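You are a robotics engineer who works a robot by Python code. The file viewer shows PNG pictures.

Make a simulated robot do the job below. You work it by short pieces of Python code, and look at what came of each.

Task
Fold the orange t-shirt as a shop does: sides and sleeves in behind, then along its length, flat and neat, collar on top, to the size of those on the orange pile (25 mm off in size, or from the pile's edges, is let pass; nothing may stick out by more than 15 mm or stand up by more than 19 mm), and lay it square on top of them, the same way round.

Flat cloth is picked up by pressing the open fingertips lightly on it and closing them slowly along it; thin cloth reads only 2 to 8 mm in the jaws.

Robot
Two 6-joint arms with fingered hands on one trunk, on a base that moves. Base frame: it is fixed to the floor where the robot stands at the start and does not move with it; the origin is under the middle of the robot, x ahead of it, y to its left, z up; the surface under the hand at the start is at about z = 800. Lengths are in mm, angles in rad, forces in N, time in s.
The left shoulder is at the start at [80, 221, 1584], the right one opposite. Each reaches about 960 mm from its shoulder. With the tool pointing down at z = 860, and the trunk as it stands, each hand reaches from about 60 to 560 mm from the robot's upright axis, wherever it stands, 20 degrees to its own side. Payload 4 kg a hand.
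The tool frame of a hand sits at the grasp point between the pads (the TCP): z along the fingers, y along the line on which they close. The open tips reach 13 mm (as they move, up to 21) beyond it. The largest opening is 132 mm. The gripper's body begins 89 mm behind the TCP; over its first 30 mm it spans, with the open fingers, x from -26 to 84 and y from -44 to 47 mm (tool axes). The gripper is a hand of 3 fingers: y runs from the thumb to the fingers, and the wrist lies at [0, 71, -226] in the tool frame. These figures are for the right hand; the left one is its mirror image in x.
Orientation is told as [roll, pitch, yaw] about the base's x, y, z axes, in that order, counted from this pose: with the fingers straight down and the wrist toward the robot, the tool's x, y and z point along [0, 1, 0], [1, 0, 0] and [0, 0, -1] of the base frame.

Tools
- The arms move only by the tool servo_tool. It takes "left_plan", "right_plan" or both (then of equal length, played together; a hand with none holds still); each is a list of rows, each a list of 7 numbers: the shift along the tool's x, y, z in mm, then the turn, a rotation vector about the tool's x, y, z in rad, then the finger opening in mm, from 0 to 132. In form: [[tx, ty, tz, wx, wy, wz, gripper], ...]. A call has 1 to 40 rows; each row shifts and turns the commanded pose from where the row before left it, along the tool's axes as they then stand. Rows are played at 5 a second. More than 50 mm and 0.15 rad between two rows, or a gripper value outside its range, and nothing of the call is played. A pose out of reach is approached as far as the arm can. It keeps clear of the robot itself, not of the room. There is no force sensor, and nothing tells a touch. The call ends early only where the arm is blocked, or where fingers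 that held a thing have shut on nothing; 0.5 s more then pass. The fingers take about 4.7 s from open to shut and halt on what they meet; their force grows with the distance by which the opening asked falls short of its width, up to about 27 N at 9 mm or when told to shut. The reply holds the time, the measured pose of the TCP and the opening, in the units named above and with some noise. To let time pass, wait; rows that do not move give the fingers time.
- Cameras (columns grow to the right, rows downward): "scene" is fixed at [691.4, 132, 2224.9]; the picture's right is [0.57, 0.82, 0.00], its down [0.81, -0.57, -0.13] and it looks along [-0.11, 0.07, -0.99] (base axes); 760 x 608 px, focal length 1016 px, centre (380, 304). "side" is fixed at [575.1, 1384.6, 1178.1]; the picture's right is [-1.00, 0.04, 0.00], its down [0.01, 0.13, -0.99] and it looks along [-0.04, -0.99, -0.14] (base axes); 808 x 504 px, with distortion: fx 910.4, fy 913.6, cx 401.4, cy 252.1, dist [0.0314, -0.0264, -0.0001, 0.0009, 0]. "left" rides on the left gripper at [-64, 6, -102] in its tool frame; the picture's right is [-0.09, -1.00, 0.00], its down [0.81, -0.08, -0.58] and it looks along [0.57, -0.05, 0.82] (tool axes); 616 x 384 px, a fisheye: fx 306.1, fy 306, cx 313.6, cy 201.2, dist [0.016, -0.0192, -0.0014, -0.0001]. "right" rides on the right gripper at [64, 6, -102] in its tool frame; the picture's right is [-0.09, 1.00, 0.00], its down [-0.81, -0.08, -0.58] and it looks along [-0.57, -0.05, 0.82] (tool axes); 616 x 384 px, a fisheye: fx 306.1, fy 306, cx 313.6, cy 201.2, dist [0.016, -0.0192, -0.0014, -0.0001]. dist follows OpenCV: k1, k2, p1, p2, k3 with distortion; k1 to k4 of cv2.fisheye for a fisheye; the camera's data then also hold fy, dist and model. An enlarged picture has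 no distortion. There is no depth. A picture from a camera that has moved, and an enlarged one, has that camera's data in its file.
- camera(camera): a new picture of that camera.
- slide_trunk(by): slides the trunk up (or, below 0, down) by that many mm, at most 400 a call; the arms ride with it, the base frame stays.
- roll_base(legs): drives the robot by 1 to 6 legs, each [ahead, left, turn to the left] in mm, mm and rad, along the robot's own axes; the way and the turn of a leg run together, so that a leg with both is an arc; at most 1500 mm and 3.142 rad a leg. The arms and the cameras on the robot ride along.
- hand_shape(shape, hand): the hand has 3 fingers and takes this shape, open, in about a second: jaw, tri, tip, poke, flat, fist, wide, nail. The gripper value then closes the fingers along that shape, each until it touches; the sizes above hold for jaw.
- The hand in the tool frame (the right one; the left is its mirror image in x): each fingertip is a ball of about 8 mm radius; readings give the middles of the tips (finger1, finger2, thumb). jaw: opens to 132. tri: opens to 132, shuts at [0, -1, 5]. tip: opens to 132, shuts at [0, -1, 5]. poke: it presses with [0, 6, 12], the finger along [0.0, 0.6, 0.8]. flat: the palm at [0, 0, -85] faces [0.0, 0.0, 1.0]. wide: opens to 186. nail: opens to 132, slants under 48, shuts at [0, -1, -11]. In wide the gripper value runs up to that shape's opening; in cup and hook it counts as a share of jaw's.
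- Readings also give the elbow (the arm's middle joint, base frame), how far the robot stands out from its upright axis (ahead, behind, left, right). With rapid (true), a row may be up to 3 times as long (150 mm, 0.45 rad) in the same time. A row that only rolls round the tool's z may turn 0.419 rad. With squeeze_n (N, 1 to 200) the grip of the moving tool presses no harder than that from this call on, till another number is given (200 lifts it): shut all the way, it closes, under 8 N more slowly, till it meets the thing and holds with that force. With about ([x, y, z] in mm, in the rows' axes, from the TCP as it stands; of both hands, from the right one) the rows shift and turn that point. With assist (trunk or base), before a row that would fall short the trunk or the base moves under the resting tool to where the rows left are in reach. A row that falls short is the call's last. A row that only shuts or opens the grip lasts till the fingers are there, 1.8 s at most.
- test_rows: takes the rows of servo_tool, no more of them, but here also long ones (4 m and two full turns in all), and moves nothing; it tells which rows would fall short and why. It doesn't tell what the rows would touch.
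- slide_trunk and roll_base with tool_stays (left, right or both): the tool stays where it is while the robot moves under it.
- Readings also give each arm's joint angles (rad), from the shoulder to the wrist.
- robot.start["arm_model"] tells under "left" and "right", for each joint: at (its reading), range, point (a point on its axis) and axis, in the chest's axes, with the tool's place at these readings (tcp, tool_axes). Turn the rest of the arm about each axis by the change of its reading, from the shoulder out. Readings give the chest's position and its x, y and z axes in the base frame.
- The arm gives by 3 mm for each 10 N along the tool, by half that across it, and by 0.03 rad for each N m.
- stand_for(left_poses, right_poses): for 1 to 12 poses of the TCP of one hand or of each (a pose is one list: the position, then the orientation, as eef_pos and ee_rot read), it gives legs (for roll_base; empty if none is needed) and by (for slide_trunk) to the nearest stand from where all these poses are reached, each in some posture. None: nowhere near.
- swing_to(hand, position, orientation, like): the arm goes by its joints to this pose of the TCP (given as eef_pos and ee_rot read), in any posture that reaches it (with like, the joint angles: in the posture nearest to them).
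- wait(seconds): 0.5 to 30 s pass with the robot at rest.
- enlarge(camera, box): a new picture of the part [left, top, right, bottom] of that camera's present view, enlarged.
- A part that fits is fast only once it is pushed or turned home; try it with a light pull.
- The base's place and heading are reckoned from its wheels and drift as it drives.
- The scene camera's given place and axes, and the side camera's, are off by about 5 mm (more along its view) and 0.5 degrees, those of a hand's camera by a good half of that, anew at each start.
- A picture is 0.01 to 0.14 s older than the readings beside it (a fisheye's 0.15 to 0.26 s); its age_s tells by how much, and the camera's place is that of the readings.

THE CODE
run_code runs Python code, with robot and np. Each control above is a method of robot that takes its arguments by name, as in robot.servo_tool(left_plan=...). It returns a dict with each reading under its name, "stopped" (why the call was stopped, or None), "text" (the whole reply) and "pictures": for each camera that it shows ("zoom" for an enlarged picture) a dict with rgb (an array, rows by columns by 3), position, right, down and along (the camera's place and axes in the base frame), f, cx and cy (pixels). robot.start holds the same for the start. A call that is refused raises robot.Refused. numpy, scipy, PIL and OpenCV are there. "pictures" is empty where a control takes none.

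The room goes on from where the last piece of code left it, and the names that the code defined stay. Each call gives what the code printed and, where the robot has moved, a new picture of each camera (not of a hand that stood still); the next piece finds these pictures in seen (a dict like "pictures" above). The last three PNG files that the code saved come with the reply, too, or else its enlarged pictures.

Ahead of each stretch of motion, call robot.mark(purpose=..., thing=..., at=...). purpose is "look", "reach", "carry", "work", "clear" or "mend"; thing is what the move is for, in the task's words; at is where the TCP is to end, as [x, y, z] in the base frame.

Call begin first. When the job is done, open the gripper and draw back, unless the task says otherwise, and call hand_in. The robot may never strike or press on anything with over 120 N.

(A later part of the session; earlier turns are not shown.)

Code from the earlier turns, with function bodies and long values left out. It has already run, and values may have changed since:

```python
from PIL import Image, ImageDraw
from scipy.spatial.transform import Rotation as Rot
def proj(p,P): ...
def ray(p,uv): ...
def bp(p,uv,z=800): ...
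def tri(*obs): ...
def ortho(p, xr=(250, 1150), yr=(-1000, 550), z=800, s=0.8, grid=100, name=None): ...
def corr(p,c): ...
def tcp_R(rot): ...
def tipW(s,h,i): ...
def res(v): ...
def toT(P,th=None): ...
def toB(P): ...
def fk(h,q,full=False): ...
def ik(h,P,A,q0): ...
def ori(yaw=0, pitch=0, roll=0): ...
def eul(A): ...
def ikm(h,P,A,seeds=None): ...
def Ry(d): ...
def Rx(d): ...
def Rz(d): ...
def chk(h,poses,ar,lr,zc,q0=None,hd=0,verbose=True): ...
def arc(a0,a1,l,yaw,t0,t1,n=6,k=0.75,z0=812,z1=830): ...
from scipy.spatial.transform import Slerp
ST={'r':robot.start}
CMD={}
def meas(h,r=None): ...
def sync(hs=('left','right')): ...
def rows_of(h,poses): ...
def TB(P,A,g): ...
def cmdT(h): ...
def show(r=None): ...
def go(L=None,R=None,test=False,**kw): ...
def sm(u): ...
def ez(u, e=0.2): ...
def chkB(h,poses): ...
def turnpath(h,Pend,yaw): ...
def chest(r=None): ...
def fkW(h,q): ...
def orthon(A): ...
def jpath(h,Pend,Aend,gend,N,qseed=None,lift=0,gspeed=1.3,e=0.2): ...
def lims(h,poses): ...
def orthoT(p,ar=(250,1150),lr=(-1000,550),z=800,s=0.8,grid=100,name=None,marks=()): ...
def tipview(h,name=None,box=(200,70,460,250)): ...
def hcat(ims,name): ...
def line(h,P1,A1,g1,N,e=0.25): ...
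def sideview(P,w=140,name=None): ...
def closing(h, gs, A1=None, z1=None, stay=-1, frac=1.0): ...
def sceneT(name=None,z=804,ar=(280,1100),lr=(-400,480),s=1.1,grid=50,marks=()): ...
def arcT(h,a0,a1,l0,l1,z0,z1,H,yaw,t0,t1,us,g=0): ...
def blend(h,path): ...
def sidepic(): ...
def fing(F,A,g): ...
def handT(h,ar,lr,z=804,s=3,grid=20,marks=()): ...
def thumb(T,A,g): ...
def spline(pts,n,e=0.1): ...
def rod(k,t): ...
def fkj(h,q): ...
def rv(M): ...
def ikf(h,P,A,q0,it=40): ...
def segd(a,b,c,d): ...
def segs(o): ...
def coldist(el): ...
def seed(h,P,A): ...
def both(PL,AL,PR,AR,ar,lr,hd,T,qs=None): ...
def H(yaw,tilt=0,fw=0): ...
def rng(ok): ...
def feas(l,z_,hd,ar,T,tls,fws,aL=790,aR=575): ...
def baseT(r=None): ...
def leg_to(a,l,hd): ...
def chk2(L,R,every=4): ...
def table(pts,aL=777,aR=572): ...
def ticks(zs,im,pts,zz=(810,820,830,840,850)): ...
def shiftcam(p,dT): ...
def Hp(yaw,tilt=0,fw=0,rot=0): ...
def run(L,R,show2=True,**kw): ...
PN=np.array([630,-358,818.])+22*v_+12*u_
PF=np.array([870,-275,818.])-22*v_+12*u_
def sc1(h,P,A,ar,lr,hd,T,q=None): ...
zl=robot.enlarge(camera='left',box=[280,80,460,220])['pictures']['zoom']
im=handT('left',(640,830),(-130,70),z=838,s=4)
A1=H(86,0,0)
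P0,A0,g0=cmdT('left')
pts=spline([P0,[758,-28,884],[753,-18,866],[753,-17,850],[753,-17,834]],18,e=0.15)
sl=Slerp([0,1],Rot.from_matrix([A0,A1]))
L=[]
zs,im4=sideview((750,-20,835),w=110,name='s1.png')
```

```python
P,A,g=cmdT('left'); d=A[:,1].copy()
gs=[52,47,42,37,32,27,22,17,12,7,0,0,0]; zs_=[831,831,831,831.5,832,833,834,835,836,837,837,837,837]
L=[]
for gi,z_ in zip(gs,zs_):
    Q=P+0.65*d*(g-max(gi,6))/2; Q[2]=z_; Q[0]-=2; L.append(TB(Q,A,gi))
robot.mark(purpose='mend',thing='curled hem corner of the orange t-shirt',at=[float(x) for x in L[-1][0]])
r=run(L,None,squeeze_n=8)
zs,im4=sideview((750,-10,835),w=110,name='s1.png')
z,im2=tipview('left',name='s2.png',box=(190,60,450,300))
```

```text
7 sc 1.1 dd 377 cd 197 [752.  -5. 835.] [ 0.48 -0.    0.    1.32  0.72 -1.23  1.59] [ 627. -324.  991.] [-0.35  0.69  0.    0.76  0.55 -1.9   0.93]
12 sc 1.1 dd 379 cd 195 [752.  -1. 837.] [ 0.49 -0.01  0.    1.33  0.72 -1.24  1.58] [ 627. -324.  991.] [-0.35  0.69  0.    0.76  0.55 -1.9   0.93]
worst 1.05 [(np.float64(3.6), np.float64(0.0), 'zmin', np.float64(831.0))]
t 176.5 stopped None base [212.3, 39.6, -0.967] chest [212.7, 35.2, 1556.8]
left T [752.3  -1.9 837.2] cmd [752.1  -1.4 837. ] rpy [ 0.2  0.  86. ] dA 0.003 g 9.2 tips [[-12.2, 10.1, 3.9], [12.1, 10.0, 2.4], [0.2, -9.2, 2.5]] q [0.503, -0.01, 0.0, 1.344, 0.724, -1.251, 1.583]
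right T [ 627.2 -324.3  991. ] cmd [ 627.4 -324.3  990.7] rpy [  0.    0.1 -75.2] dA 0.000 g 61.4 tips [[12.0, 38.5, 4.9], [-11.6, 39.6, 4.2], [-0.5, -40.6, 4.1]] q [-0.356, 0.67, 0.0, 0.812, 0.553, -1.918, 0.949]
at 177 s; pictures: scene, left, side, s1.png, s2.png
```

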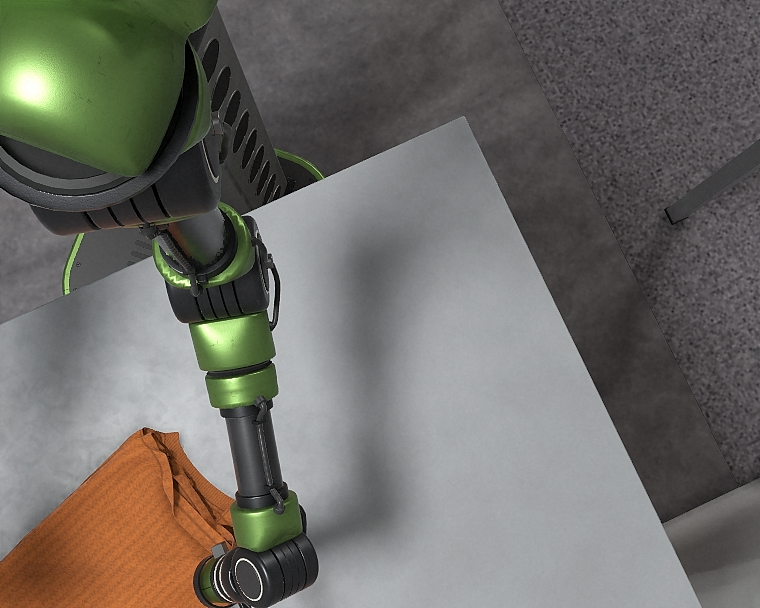

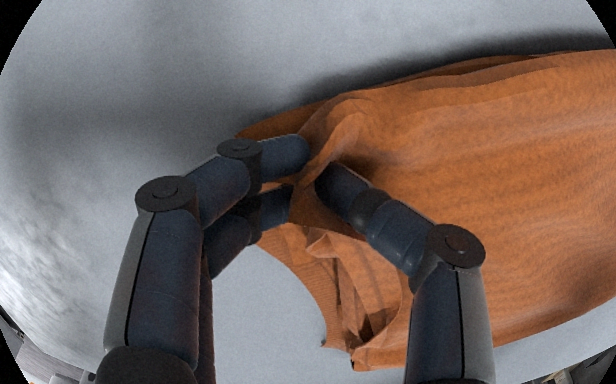

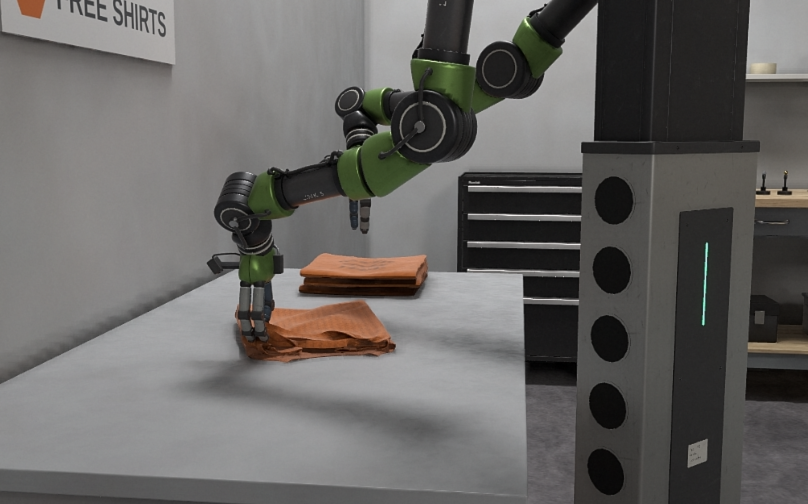

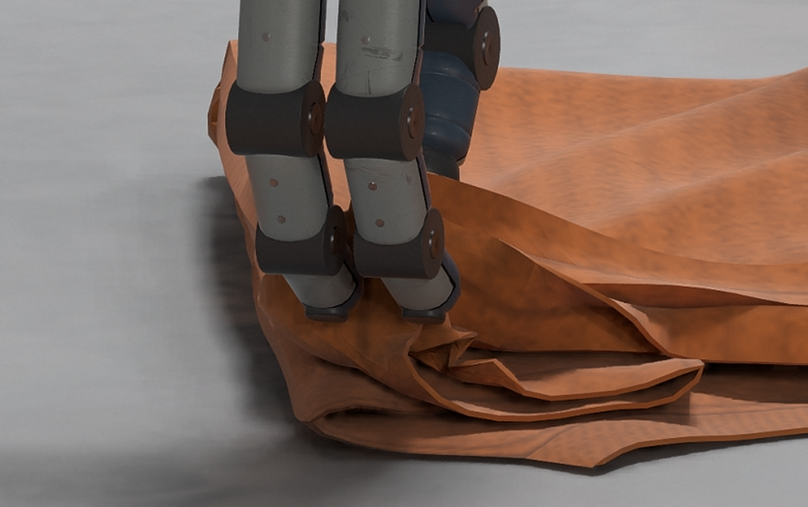

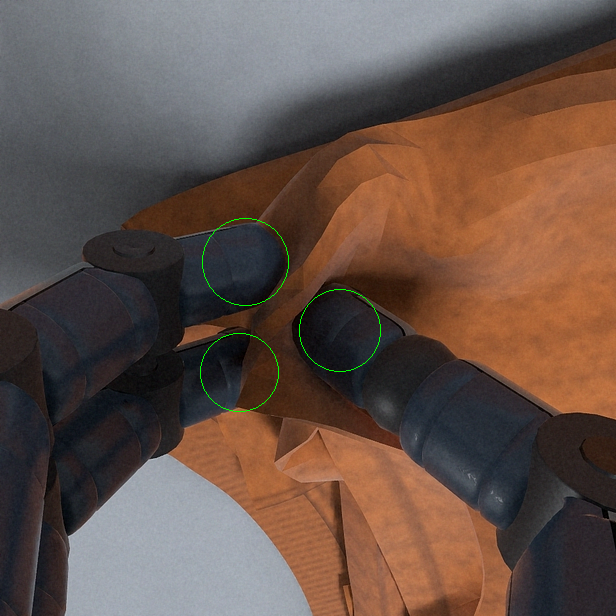

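```python
P0,A0,g0=cmdT('left'); A1=Hp(86,52,0,-20)
pts=spline([P0,[755,5,845],[761,15,841]],12,e=0.2)
sl=Slerp([0,1],Rot.from_matrix([A0,A1]))
L=[TB(p,sl(min(1,float(ez((i+1)/12,0.2)))).as_matrix(),0) for i,p in enumerate(pts)]
robot.mark(purpose='mend',thing='curled hem corner of the orange t-shirt',at=[float(x) for x in L[-1][0]])
r=run(L,None)
zs,im4=sideview((720,-10,835),w=190,name='s1.png')
z,im2=tipview('left',name='s2.png',box=(190,60,450,300))
im=sceneT('s3.png',z=822,ar=(480,860),lr=(-200,120),s=2.2)
```

```text
7 sc 1.1 dd 429 cd 297 [757.   9. 845.] [ 0.84  0.28  0.    0.69  1.18 -1.72  0.89] [ 627. -324.  991.] [-0.35  0.69  0.    0.76  0.55 -1.9   0.93]
8 sc -9.0 dd 429 cd 369 [759.  11. 843.] [ 0.87  0.5   0.    0.21  1.17 -1.72  0.63] [ 627. -324.  991.] [-0.35  0.69  0.    0.76  0.55 -1.9   0.93]
9 sc -9.0 dd 429 cd 315 [760.  13. 842.] [ 0.89  0.57  0.    0.05  1.15 -1.8   0.52] [ 627. -324.  991.] [-0.35  0.69  0.    0.76  0.55 -1.9   0.93]
10 sc -9.0 dd 429 cd 314 [761.  15. 841.] [ 0.9   0.57  0.    0.05  1.14 -1.86  0.5 ] [ 627. -324.  991.] [-0.35  0.69  0.    0.76  0.55 -1.9   0.93]
11 sc -9.0 dd 429 cd 314 [761.  15. 841.] [ 0.9   0.57  0.    0.05  1.14 -1.89  0.49] [ 627. -324.  991.] [-0.35  0.69  0.    0.76  0.55 -1.9   0.93]
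worst -9 [(np.float64(2.7), np.float64(0.101), 'zmin', np.float64(837.0))]
NOT RUN: left hand would fall short: row 10, 11 (row 10: the arm is stretched; short by 3.0 mm and 0.087 rad; the last pose is in reach with the trunk moved by -400.0 mm; with assist the robot looks for a place from which the rows are in reach)
left fingertips at the last pose, as now bent (base frame): [[765.0, -123.0, 832.0], [745.0, -110.0, 831.0], [748.0, -125.0, 847.0]]
at 177 s; pictures: scene, side, s1.png, s2.png, s3.png
```

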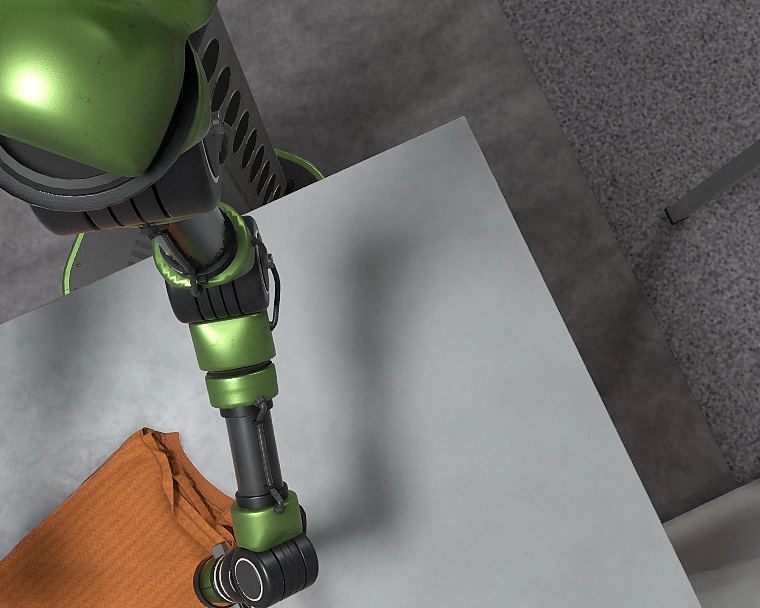

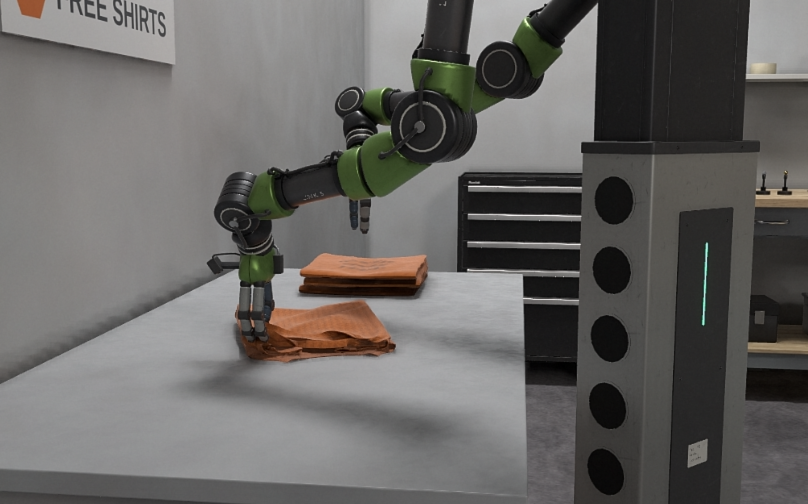

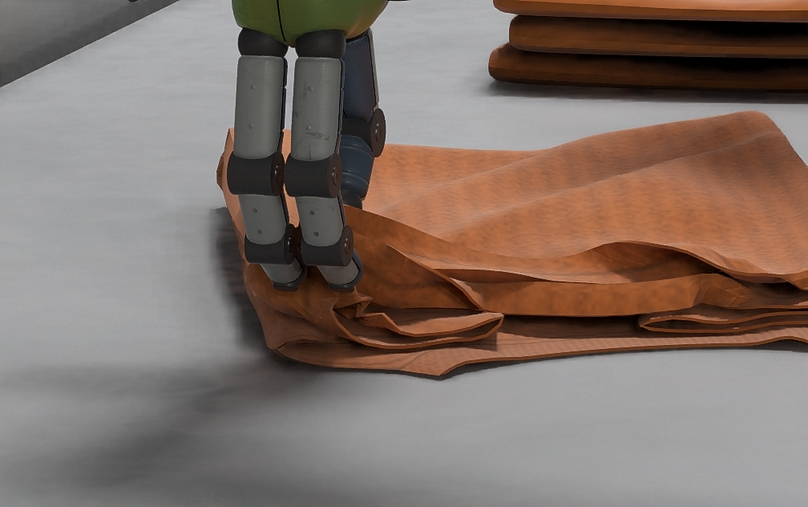

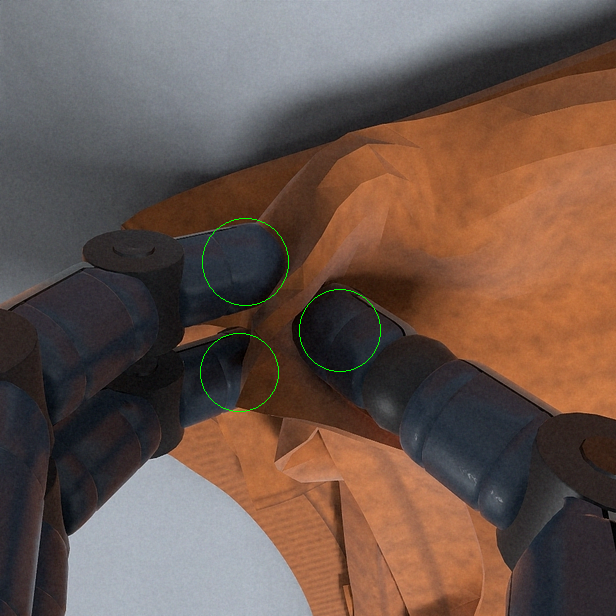

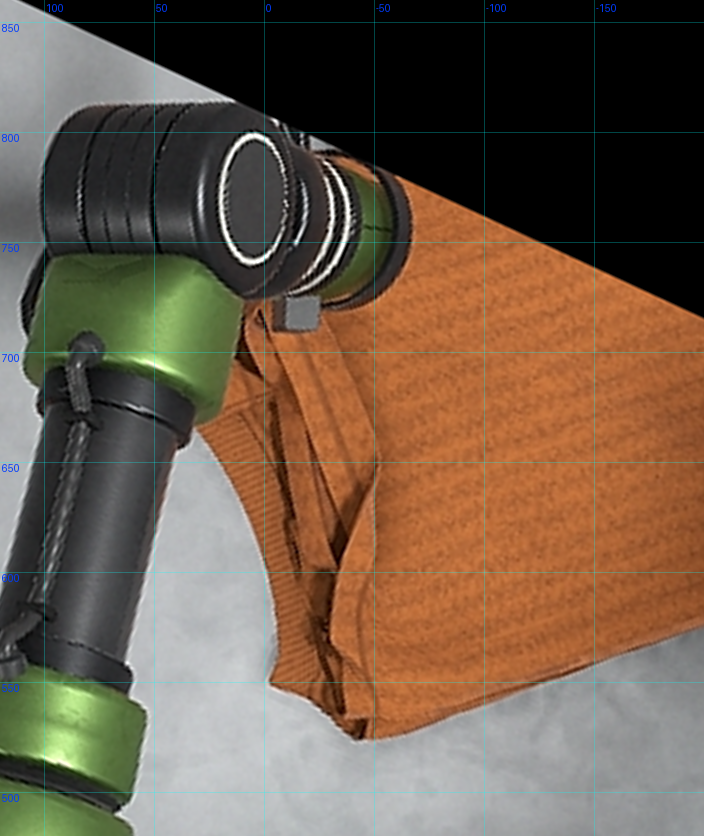

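```python
def sc2(PL,AL,PR,AR,ar,lr,hd,T):
    a=sc1('left',PL,AL,ar,lr,hd,T); b=sc1('right',PR,AR,ar,lr,hd,T)
    if min(a[0],b[0])<-5: return min(a[0],b[0]),a[0],b[0],0
    sc,dd,cd,o=both(PL,AL,PR,AR,ar,lr,hd,T,{'left':a[1],'right':b[1]})
    return sc,a[0],b[0],dd
print('lean:',[(T,round(float(sc1('left',(761,15,841),Hp(86,52,0,-20),*baseT(),T)[0]),1),round(float(sc1('left',(752,-1,837),H(86),*baseT(),T)[0]),1)) for T in (1500,1467,1430,1400,1350,1300)])
for yr in (-90,90):
  print('right yaw',yr)
  for hd in (-45.3,):
   for lr in (-60,-120,-200):
    for T in (1250,1300,1350,1400,1450):
        s=[]
        for t,fl,fr in ((-30,0,0),(-40,0,0),(-40,10,10),(-50,0,0)):
            s.append('%.1f(%.1f/%.1f/%.0f)'%sc2(PF,Hp(90,t,fl,19),PN,Hp(yr,t,fr,19),202,lr,hd,T))
        print(hd,lr,T,s)
```

```text
lean: [(1500, 0.5, 6.4), (1467, -0.2, 5.6), (1430, -0.5, 4.8), (1400, -0.6, 4.1), (1350, -0.7, 2.9), (1300, -0.6, 1.8)]
right yaw -90
-45.3 -60 1250 ['-1.9(2.2/-1.9/209)', '-9.0(1.8/-9.0/0)', '-2.0(2.2/-2.0/193)', '-9.0(1.7/-9.0/0)']
-45.3 -60 1300 ['-9.0(3.5/-9.0/0)', '-9.0(3.1/-9.0/0)', '-9.0(3.5/-9.0/0)', '-9.0(3.3/-9.0/0)']
-45.3 -60 1350 ['-9.0(4.2/-9.0/0)', '-9.0(3.9/-9.0/0)', '-9.0(3.3/-9.0/0)', '-9.0(-0.4/-9.0/0)']
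-45.3 -60 1400 ['-9.0(4.4/-9.0/0)', '-9.0(3.3/-9.0/0)', '-9.0(3.0/-9.0/0)', '-9.0(-9.0/-9.0/0)']
-45.3 -60 1450 ['-9.0(4.3/-9.0/0)', '-9.0(-9.0/-9.0/0)', '-9.0(-9.0/-9.0/0)', '-9.0(-9.0/-9.0/0)']
-45.3 -120 1250 ['-1.4(1.4/-1.4/192)', '-1.5(0.9/-1.5/189)', '-1.7(1.6/-1.7/178)', '-9.0(0.6/-9.0/0)']
-45.3 -120 1300 ['-0.6(2.7/-0.6/204)', '-9.0(2.2/-9.0/0)', '-0.7(2.9/-0.7/189)', '-9.0(2.0/-9.0/0)']
-45.3 -120 1350 ['-9.0(4.1/-9.0/0)', '-9.0(3.6/-9.0/0)', '-9.0(4.2/-9.0/0)', '-9.0(3.6/-9.0/0)']
-45.3 -120 1400 ['-9.0(5.2/-9.0/0)', '-9.0(4.7/-9.0/0)', '-9.0(4.0/-9.0/0)', '-9.0(2.6/-9.0/0)']
-45.3 -120 1450 ['-9.0(5.4/-9.0/0)', '-9.0(3.8/-9.0/0)', '-9.0(3.7/-9.0/0)', '-9.0(-9.0/-9.0/0)']
-45.3 -200 1250 ['-0.5(0.7/-0.5/168)', '-0.6(0.2/-0.6/164)', '-0.6(1.0/-0.6/154)', '-0.8(-0.2/-0.8/162)']
-45.3 -200 1300 ['0.1(2.0/0.1/179)', '0.1(1.5/0.1/178)', '-0.2(2.3/-0.2/168)', '-9.0(1.1/-9.0/0)']
-45.3 -200 1350 ['1.2(3.3/1.2/194)', '-9.0(2.8/-9.0/0)', '-9.0(3.7/-9.0/0)', '-9.0(2.5/-9.0/0)']
-45.3 -200 1400 ['-9.0(4.7/-9.0/0)', '-9.0(4.3/-9.0/0)', '-9.0(5.1/-9.0/0)', '-9.0(4.2/-9.0/0)']
-45.3 -200 1450 ['-9.0(6.3/-9.0/0)', '-9.0(5.9/-9.0/0)', '-9.0(5.1/-9.0/0)', '-9.0(3.9/-9.0/0)']
right yaw 90
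-45.3 -60 1250 ['1.1(2.2/1.7/178)', '1.2(1.8/1.5/179)', '1.1(2.2/2.3/178)', '1.3(1.7/1.5/182)']
-45.3 -60 1300 ['1.1(3.5/2.9/178)', '1.3(3.1/2.8/181)', '1.2(3.5/3.6/181)', '1.4(3.3/3.0/185)']
-45.3 -60 1350 ['1.1(4.2/4.3/178)', '1.3(3.9/4.3/183)', '1.4(3.3/5.1/184)', '-0.4(-0.4/4.1/190)']
-45.3 -60 1400 ['1.2(4.4/5.9/179)', '1.4(3.3/4.5/185)', '1.5(3.0/6.7/188)', '-9.0(-9.0/-9.0/0)']
-45.3 -60 1450 ['1.3(4.3/4.2/183)', '-9.0(-9.0/-9.0/0)', '-9.0(-9.0/4.0/0)', '-9.0(-9.0/-9.0/0)']
-45.3 -120 1250 ['0.7(1.4/1.3/167)', '0.7(0.9/1.2/168)', '0.6(1.6/2.2/165)', '0.6(0.6/1.3/170)']
-45.3 -120 1300 ['0.7(2.7/2.6/167)', '0.8(2.2/2.5/170)', '0.8(2.9/3.5/170)', '0.9(2.0/2.6/173)']
-45.3 -120 1350 ['0.7(4.1/3.9/167)', '0.9(3.6/4.0/172)', '1.0(4.2/4.9/174)', '1.1(3.6/4.3/178)']
-45.3 -120 1400 ['0.7(5.2/5.5/167)', '1.0(4.7/5.6/174)', '1.2(4.0/6.4/179)', '1.3(2.6/2.3/183)']
-45.3 -120 1450 ['0.8(5.4/5.0/170)', '1.2(3.8/1.8/180)', '1.3(3.7/5.3/183)', '-9.0(-9.0/-9.0/0)']
-45.3 -200 1250 ['-0.1(0.7/1.0/149)', '-0.0(0.2/1.1/149)', '-0.1(1.0/2.1/147)', '-0.2(-0.2/1.2/150)']
-45.3 -200 1300 ['-0.0(2.0/2.3/150)', '0.1(1.5/2.4/153)', '0.1(2.3/3.4/152)', '0.3(1.1/2.5/156)']
-45.3 -200 1350 ['-0.0(3.3/3.7/150)', '0.2(2.8/3.8/155)', '0.3(3.7/4.8/157)', '0.4(2.5/4.1/160)']
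-45.3 -200 1400 ['-0.0(4.7/5.2/150)', '0.3(4.3/5.4/157)', '0.4(5.1/6.3/161)', '0.6(4.2/3.9/165)']
-45.3 -200 1450 ['0.1(6.3/5.2/152)', '0.4(5.9/3.0/161)', '0.7(5.1/6.0/166)', '-9.0(3.9/-9.0/0)']
at 177 s; pictures: none, as the robot has not moved
```

```python
import itertools,time
def bestori(l,z,ar,lr,hd,T,tilts,fls=(0,15,-10),frs=(0,15,30),aL=791,aR=573,yr=90):
    b=(-99,)
    cl={(t,f):sc1('left',(aL,l,z),H(90,t,f),ar,lr,hd,T) for t in tilts for f in fls}
    cr={(t,f):sc1('right',(aR,l,z),H(yr,t,f),ar,lr,hd,T) for t in tilts for f in frs}
    for (t,fl),a in cl.items():
        for fr in frs:
            c=cr[(t,fr)]
            if min(a[0],c[0])<-3: continue
            sc,dd,cd,o=both((aL,l,z),H(90,t,fl),(aR,l,z),H(yr,t,fr),ar,lr,hd,T,{'left':a[1],'right':c[1]})
            v=min(sc,1.0)-0.002*(abs(fl)+abs(fr))-0.003*tilts.index(t)*10
            if v>b[0]: b=(v,t,fl,fr,sc)
    return '%4.1f t%d/%d/%d'%(b[4],b[1],b[2],b[3]) if len(b)>1 else ' ---'
t0=time.time()
for T in (1585,1520,1460):
  for lr in (-300,-400,-480):
    print(T,lr,[bestori(l,z,202,lr,-45.3,T,tl) for l,z,tl in((-900,1230,(0,15,30,-15)),(-830,1130,(0,15,30)),(-720,1020,(15,30,0)),(-620,920,(30,40,20)),(-575,875,(40,30,50)))])
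print(time.time()-t0)
```

```text
1585 -300 [' 1.3 t15/0/0', ' 1.3 t0/0/0', ' 1.1 t15/-10/0', ' 1.1 t30/0/15', ' 1.4 t30/0/15']
1585 -400 [' 1.2 t0/0/0', ' 1.6 t0/-10/0', ' 1.1 t15/-10/15', ' 1.5 t30/-10/30', ' ---']
1585 -480 [' 2.2 t0/0/15', ' 1.1 t0/-10/0', ' 1.7 t0/0/30', ' 0.4 t30/-10/30', ' ---']
1520 -300 [' 1.3 t15/0/0', ' 1.2 t0/0/0', ' 1.8 t15/0/15', ' 1.3 t30/0/30', ' 1.1 t40/0/30']
1520 -400 [' 1.8 t0/0/15', ' 1.6 t0/-10/0', ' 1.1 t15/-10/15', ' 0.1 t20/-10/30', ' 0.3 t40/-10/30']
1520 -480 [' 1.1 t15/0/0', ' 2.1 t0/0/15', ' 1.1 t0/-10/15', '-1.5 t40/-10/30', '-1.0 t30/-10/30']
1460 -300 [' 1.4 t15/0/0', ' 1.3 t0/0/0', ' 1.1 t15/-10/0', ' 1.0 t30/-10/30', ' 0.6 t30/-10/30']
1460 -400 [' 1.4 t15/0/0', ' 1.8 t0/0/15', ' 1.0 t15/0/15', '-0.5 t20/-10/30', '-1.3 t50/-10/30']
1460 -480 [' 1.1 t0/0/30', ' 2.8 t0/0/30', ' 1.0 t0/0/15', '-2.9 t20/-10/30', '-2.7 t40/-10/30']
3.6337177753448486
at 177 s; pictures: none, as the robot has not moved
```

```python
for T in (1557,1500,1450,1400):
    print(T,[(t,ro,round(float(sc1('left',(761,15,842),Hp(86,t,0,ro),*baseT(),T)[0]),1)) for t in (45,52,58) for ro in (-20,-10,0)])
```

```text
1557 [(45, -20, -9.0), (45, -10, -0.4), (45, 0, 3.5), (52, -20, -9.0), (52, -10, -9.0), (52, 0, -9.0), (58, -20, -9.0), (58, -10, -9.0), (58, 0, -9.0)]
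1500 [(45, -20, 0.7), (45, -10, 1.8), (45, 0, 3.1), (52, -20, 0.5), (52, -10, 1.2), (52, 0, 2.3), (58, -20, -9.0), (58, -10, 0.7), (58, 0, 1.6)]
1450 [(45, -20, 0.1), (45, -10, 1.4), (45, 0, 2.8), (52, -20, -0.4), (52, -10, 0.8), (52, 0, 2.2), (58, -20, -0.8), (58, -10, 0.3), (58, 0, 1.6)]
1400 [(45, -20, -0.2), (45, -10, 1.1), (45, 0, 2.6), (52, -20, -0.6), (52, -10, 0.7), (52, 0, 2.2), (58, -20, -1.0), (58, -10, 0.3), (58, 0, 1.7)]
at 177 s; pictures: none, as the robot has not moved
```

```python
PR,AR,_=cmdT('right'); print(sc1('right',PR,AR,*baseT(),1405)[:2])
robot.mark(purpose='mend',thing='curled hem corner of the orange t-shirt',at=[float(x) for x in toB(np.array([761,15,842.]))])
r=robot.slide_trunk(by=-150,tool_stays='both'); ST['r']=r; show()
sync(); CMD['left']=(*CMD['left'][:2],0)
P0,A0,g0=cmdT('left'); A1=Hp(86,52,0,-10)
pts=spline([P0,[755,5,846],[761,15,842]],12,e=0.2)
sl=Slerp([0,1],Rot.from_matrix([A0,A1]))
L=[TB(p,sl(min(1,float(ez((i+1)/12,0.2)))).as_matrix(),0) for i,p in enumerate(pts)]
r=run(L,None)
zs,im4=sideview((720,-10,835),w=190,name='s1.png')
z,im2=tipview('left',name='s2.png',box=(190,60,450,300))
im=sceneT('s3.png',z=822,ar=(480,860),lr=(-200,120),s=2.2)
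```

```text
(np.float64(-2.591610420835937), array([-0.3503,  0.6884,  0.    ,  1.2109,  0.6985, -2.2663,  1.2321]))
t 177.6 stopped None base [212.3, 39.6, -0.967] chest [212.6, 35.2, 1528.9]
left T [752.   -2.3 838.1] cmd [752.1  -1.4 837. ] rpy [ 0.2  0.  86. ] dA 0.003 g 8.1 tips [[-11.8, 9.0, 3.7], [12.1, 9.0, 3.7], [0.2, -9.2, 2.5]] q [0.501, -0.035, 0.0, 1.459, 0.707, -1.318, 1.646]
right T [ 627.3 -324.5  991.4] cmd [ 627.4 -324.3  990.7] rpy [  0.1   0.  -75.2] dA 0.003 g 61.4 tips [[12.0, 38.5, 4.9], [-11.6, 39.6, 4.2], [-0.5, -40.6, 4.1]] q [-0.356, 0.651, 0.0, 0.929, 0.576, -1.998, 1.005]
7 sc 0.2 dd 428 cd 238 [757.   9. 846.] [ 0.86  0.11  0.    1.02  1.26 -1.69  1.07] [ 627. -325.  991.] [-0.35  0.66  0.    0.9   0.57 -1.99  0.99]
11 sc -0.4 dd 429 cd 359 [761.  15. 842.] [ 0.94  0.48  0.    0.21  1.3  -1.82  0.61] [ 627. -325.  991.] [-0.35  0.66  0.    0.9   0.57 -1.99  0.99]
worst -0.39 [(np.float64(2.7), np.float64(0.096), 'zmin', np.float64(839.0))]
t 180.4 stopped None base [212.3, 39.6, -0.967] chest [214.0, 35.6, 1529.1]
left T [762.3  15.7 841. ] cmd [761.  15. 842.] rpy [-5.5 51.9 73.3] dA 0.005 g 7.8 tips [[-12.6, 7.0, 3.8], [11.3, 8.1, 3.7], [0.2, -9.2, 2.5]] q [0.949, 0.438, 0.0, 0.293, 1.309, -1.845, 0.639]
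right T [ 627.7 -324.3  990.9] cmd [ 627.3 -324.5  991.4] rpy [  0.    0.1 -75.2] dA 0.003 g 61.4 tips [[12.0, 38.5, 4.9], [-11.6, 39.6, 4.2], [-0.5, -40.6, 4.1]] q [-0.354, 0.651, 0.0, 0.927, 0.576, -2.0, 1.004]
at 180 s; pictures: scene, left, side, s1.png, s2.png, s3.png
```

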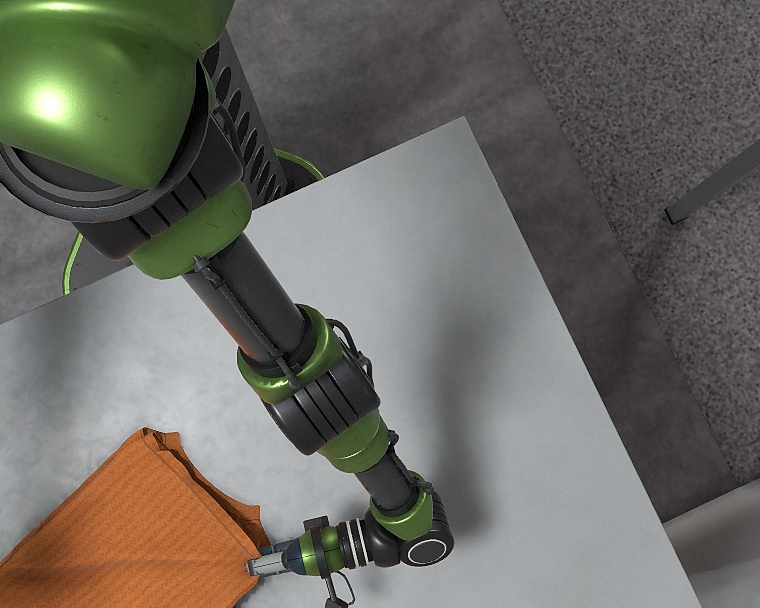

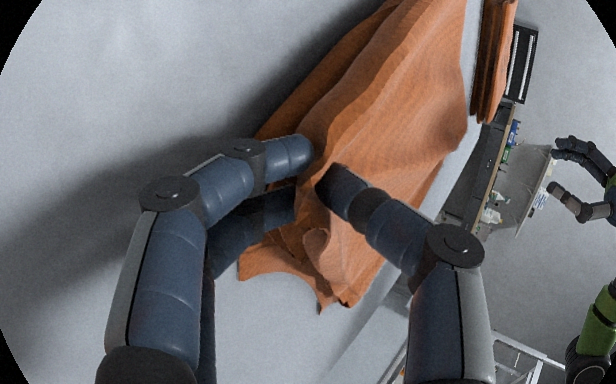

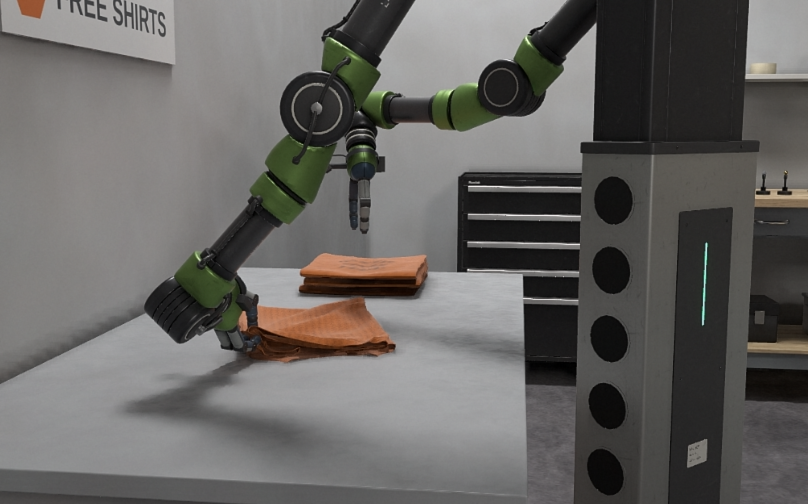

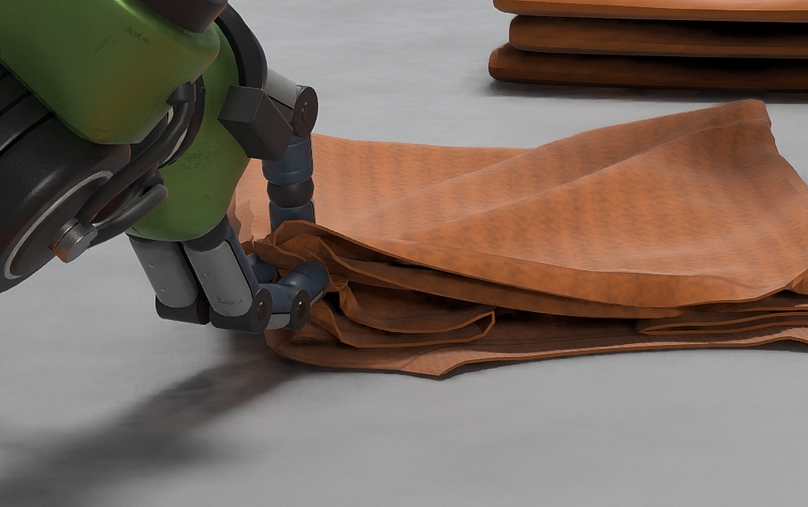

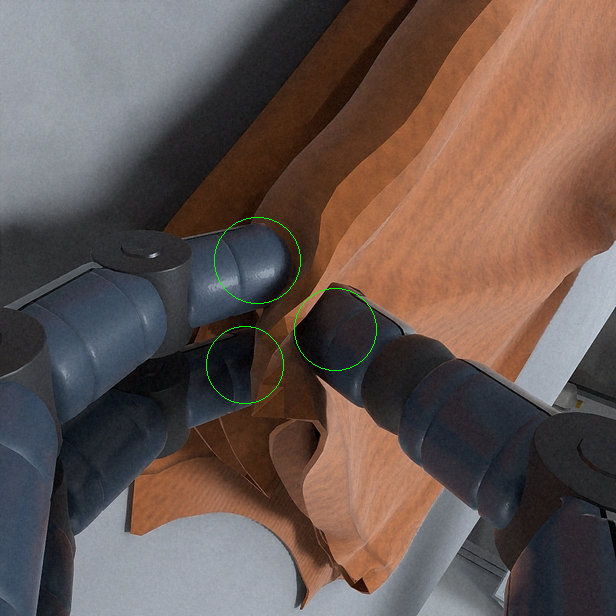

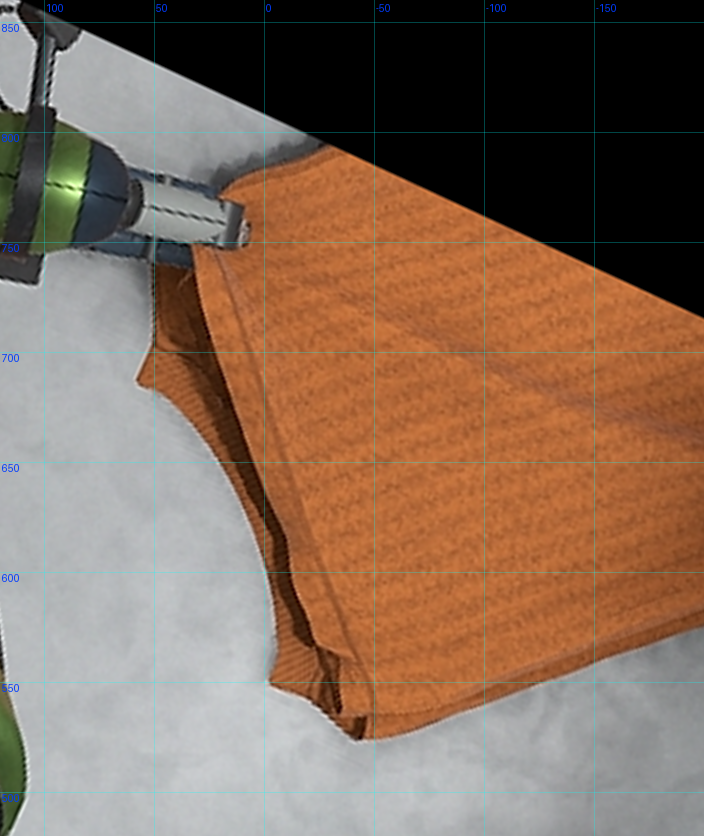

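```python
P0,A0,g0=cmdT('left')
Pa=np.array([753,10,839.]); L=line('left',Pa,A0,0,3)
F=Pa+A0@np.array([0,12,5.])   # finger-tip centre line
for gi in (14,20,26,32): L.append(TB(fing(F,A0,gi),A0,gi))
L.append(L[-1])
sl=Slerp([0,1],Rot.from_matrix([A0,Hp(86,15,0,0)]))
pts=spline([F,F+[0,16,1],F+[-2,34,8],F+[-5,48,35],F+[-8,50,75]],12,e=0.15)
for i,p in enumerate(pts):
    u=(i+1)/12; A=sl(u).as_matrix(); gi=32+8*u; L.append(TB(fing(p,A,gi),A,gi))
robot.mark(purpose='clear',thing='hem corner of the orange t-shirt',at=[float(x) for x in L[-1][0]])
r=run(L,None)
zs,im4=sideview((680,-30,830),w=230,name='s1.png')
im=sceneT('s3.png',z=822,ar=(480,860),lr=(-320,120),s=2)
```

```text
0 sc -0.4 dd 429 cd 358 [759.  14. 841.] [ 0.94  0.47  0.    0.21  1.3  -1.82  0.6 ] [ 627. -325.  991.] [-0.35  0.66  0.    0.89  0.57 -1.99  0.99]
1 sc -0.9 dd 429 cd 364 [755.  11. 840.] [ 0.93  0.49  0.    0.16  1.3  -1.81  0.57] [ 627. -325.  991.] [-0.35  0.66  0.    0.89  0.57 -1.99  0.99]
2 sc -1.4 dd 429 cd 370 [753.  10. 839.] [ 0.93  0.51  0.    0.11  1.3  -1.8   0.55] [ 627. -325.  991.] [-0.35  0.66  0.    0.89  0.57 -1.99  0.99]
3 sc -9.0 dd 429 cd 376 [752.   8. 841.] [ 0.92  0.56  0.    0.05  1.29 -1.79  0.5 ] [ 627. -325.  991.] [-0.35  0.66  0.    0.89  0.57 -1.99  0.99]
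4 sc -9.0 dd 429 cd 268 [752.   6. 844.] [ 0.95  6.87  0.    0.05  1.09 -1.88 -6.02] [ 627. -325.  991.] [-0.35  0.66  0.    0.89  0.57 -1.99  0.99]
5 sc -9.0 dd 429 cd 376 [751.   5. 846.] [  0.92  14.73   0.     0.05   1.28  -1.32 -13.54] [ 627. -325.  991.] [-0.35  0.66  0.    0.89  0.57 -1.99  0.99]
6 sc -9.0 dd 269 cd 0 [751.   3. 848.] [  0.93  23.84   0.     0.05   1.89  -1.99 -23.11] [ 627. -325.  991.] [-0.35  0.66  0.    0.89  0.57 -1.99  0.99]
7 sc -9.0 dd 429 cd 376 [751.   3. 848.] [  0.91  32.56   0.     0.05   1.22  -1.62 -31.46] [ 627. -325.  991.] [-0.35  0.66  0.    0.89  0.57 -1.99  0.99]
8 sc -9.0 dd 346 cd 0 [751.   4. 848.] [  0.93  41.87   0.     0.05   1.99  -1.79 -41.35] [ 627. -325.  991.] [-0.35  0.66  0.    0.89  0.57 -1.99  0.99]
9 sc -9.0 dd 429 cd 376 [751.  11. 848.] [  0.92  51.65   0.     0.05   1.22  -1.39 -50.53] [ 627. -325.  991.] [-0.35  0.66  0.    0.89  0.57 -1.99  0.99]
10 sc -9.0 dd 287 cd 0 [751.  20. 849.] [  0.94  61.07   0.     0.05   1.84  -2.15 -60.47] [ 627. -325.  991.] [-0.35  0.66  0.    0.89  0.57 -1.99  0.99]
11 sc -9.0 dd 429 cd 376 [749.  29. 853.] [  0.97  70.88   0.     0.05   1.33  -1.02 -69.7 ] [ 627. -325.  991.] [-0.35  0.66  0.    0.89  0.57 -1.99  0.99]
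12 sc -9.0 dd 241 cd 0 [748.  35. 859.] [  1.01  80.37   0.     0.05   1.1   -2.57 -80.01] [ 627. -325.  991.] [-0.35  0.66  0.    0.89  0.57 -1.99  0.99]
13 sc -9.0 dd 429 cd 376 [747.  39. 867.] [  0.99  90.16   0.     0.05   2.07  -0.59 -89.23] [ 627. -325.  991.] [-0.35  0.66  0.    0.89  0.57 -1.99  0.99]
14 sc -9.0 dd 238 cd 0 [747.  41. 877.] [  1.03  98.84   0.     0.05   0.65  -2.93 -98.94] [ 627. -325.  991.] [-0.35  0.66  0.    0.89  0.57 -1.99  0.99]
15 sc -983.2 dd 420 cd 179 [746.  41. 886.] [  0.88 100.48   0.     1.43   1.14  -1.69 -99.23] [ 627. -325.  991.] [-0.35  0.66  0.    0.89  0.57 -1.99  0.99]
16 sc -982.9 dd 418 cd 170 [745.  41. 895.] [  0.86 100.46   0.     1.51   1.1   -1.66 -99.17] [ 627. -325.  991.] [-0.35  0.66  0.    0.89  0.57 -1.99  0.99]
17 sc -982.7 dd 416 cd 162 [745.  40. 905.] [  0.83 100.44   0.     1.59   1.06  -1.64 -99.1 ] [ 627. -325.  991.] [-0.35  0.66  0.    0.89  0.57 -1.99  0.99]
18 sc -982.6 dd 415 cd 156 [744.  39. 912.] [  0.79 100.42   0.     1.65   1.01  -1.62 -99.04] [ 627. -325.  991.] [-0.35  0.66  0.    0.89  0.57 -1.99  0.99]
19 sc -982.5 dd 413 cd 153 [744.  38. 914.] [  0.76 100.41   0.     1.68   0.96  -1.59 -99.  ] [ 627. -325.  991.] [-0.35  0.66  0.    0.89  0.57 -1.99  0.99]
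worst -983.2 [(np.float64(9.7), np.float64(0.056), 'zmin', np.float64(839.0))]
t 184.9 stopped None base [212.3, 39.6, -0.967] chest [212.5, 35.5, 1529.1]
left T [744.3  38.2 913.6] cmd [744.5  37.5 913.5] rpy [-1.1 15.  85.9] dA 0.001 g 39.2 tips [[-12.3, 28.0, 5.5], [12.5, 27.5, 5.1], [0.2, -28.7, 4.9]] q [0.773, -0.122, 0.0, 1.695, 0.96, -1.599, 1.527]
right T [ 627.3 -324.5  991. ] cmd [ 627.3 -324.5  991.4] rpy [  0.    0.1 -75.2] dA 0.003 g 61.4 tips [[12.0, 38.5, 4.9], [-11.6, 39.6, 4.2], [-0.5, -40.6, 4.1]] q [-0.356, 0.653, 0.0, 0.923, 0.574, -1.997, 1.004]
at 185 s; pictures: scene, left, side, s1.png, s3.png
```

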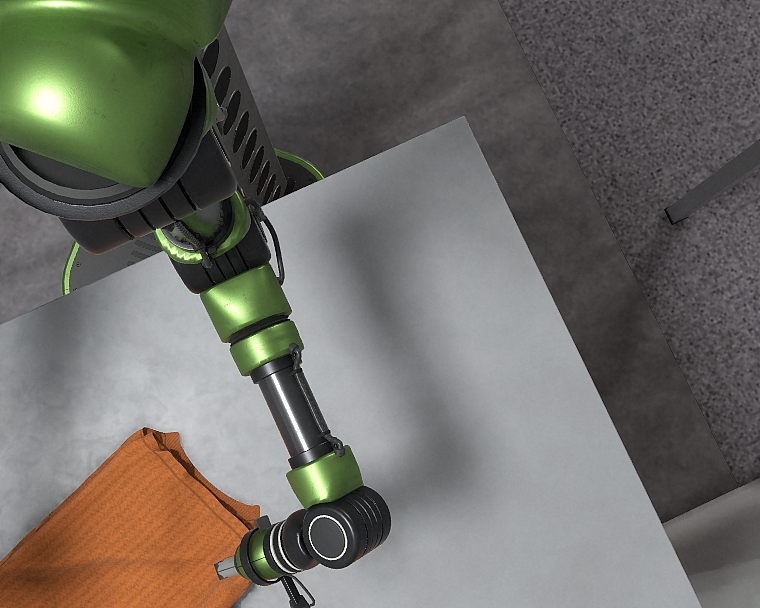

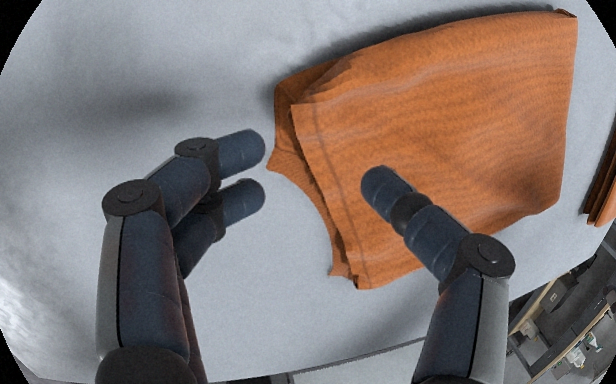

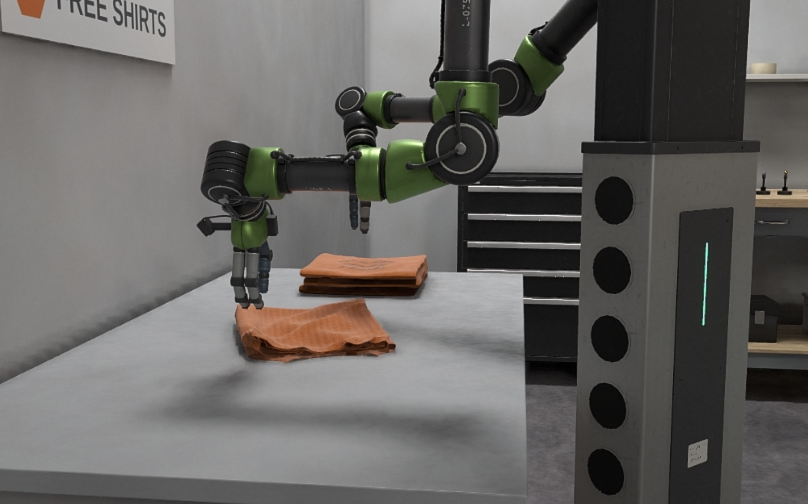

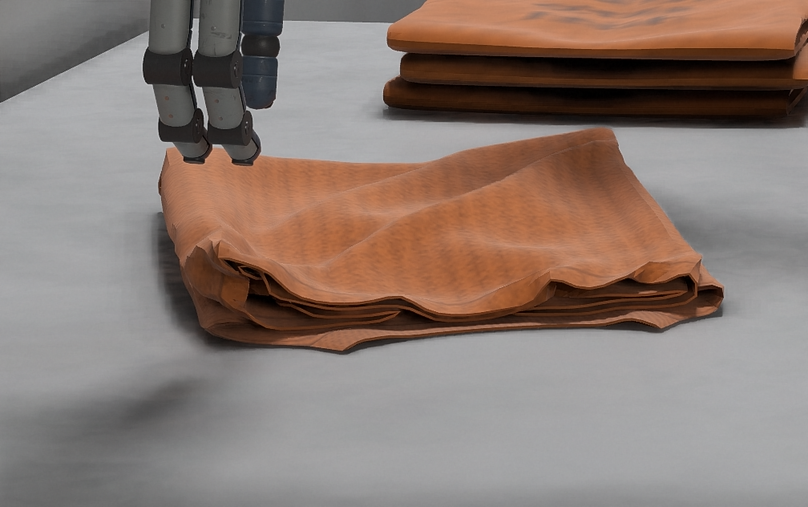

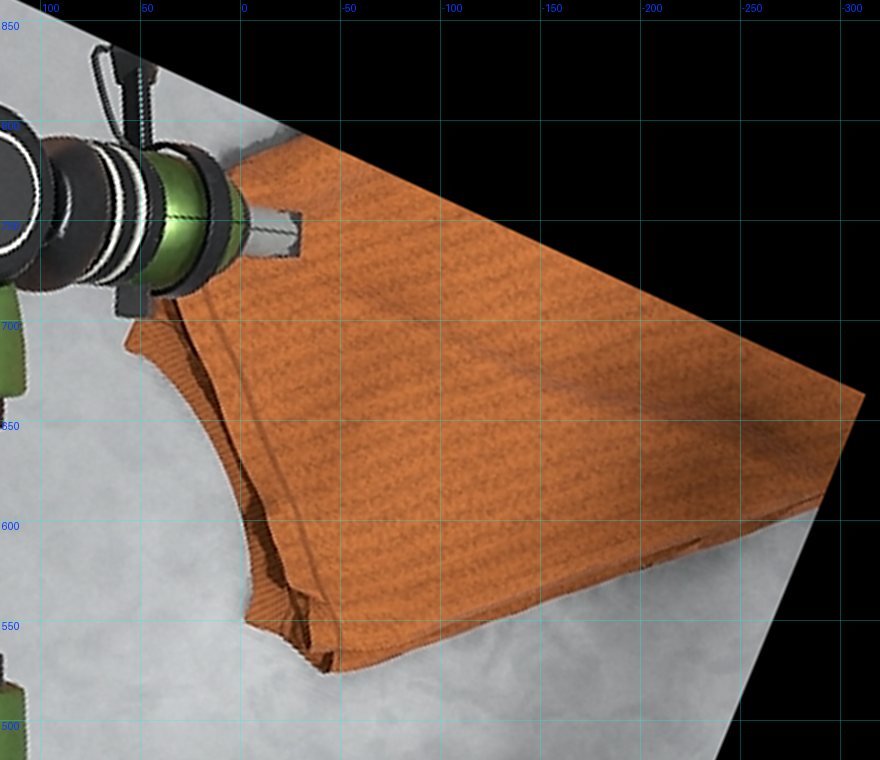

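```python
zl1=robot.enlarge(camera='left',box=[480,0,616,120])['pictures']['zoom']; 
zl2=robot.enlarge(camera='left',box=[490,130,616,250])['pictures']['zoom']
zr=robot.enlarge(camera='right',box=[280,0,420,130])['pictures']['zoom']
hcat([Image.fromarray(z['rgb']) for z in (zl1,zl2,zr)],'s1.png')
zs1,im1=sideview((865,-275,825),w=70); zs2,im2=sideview((635,-355,825),w=70)
hcat([im1,im2],'s2.png')
im=handT('left',(500,920),(-400,80),z=822,s=2); im.save('s3.png')
```

```text
at 185 s; pictures: s1.png, s2.png, s3.png
```

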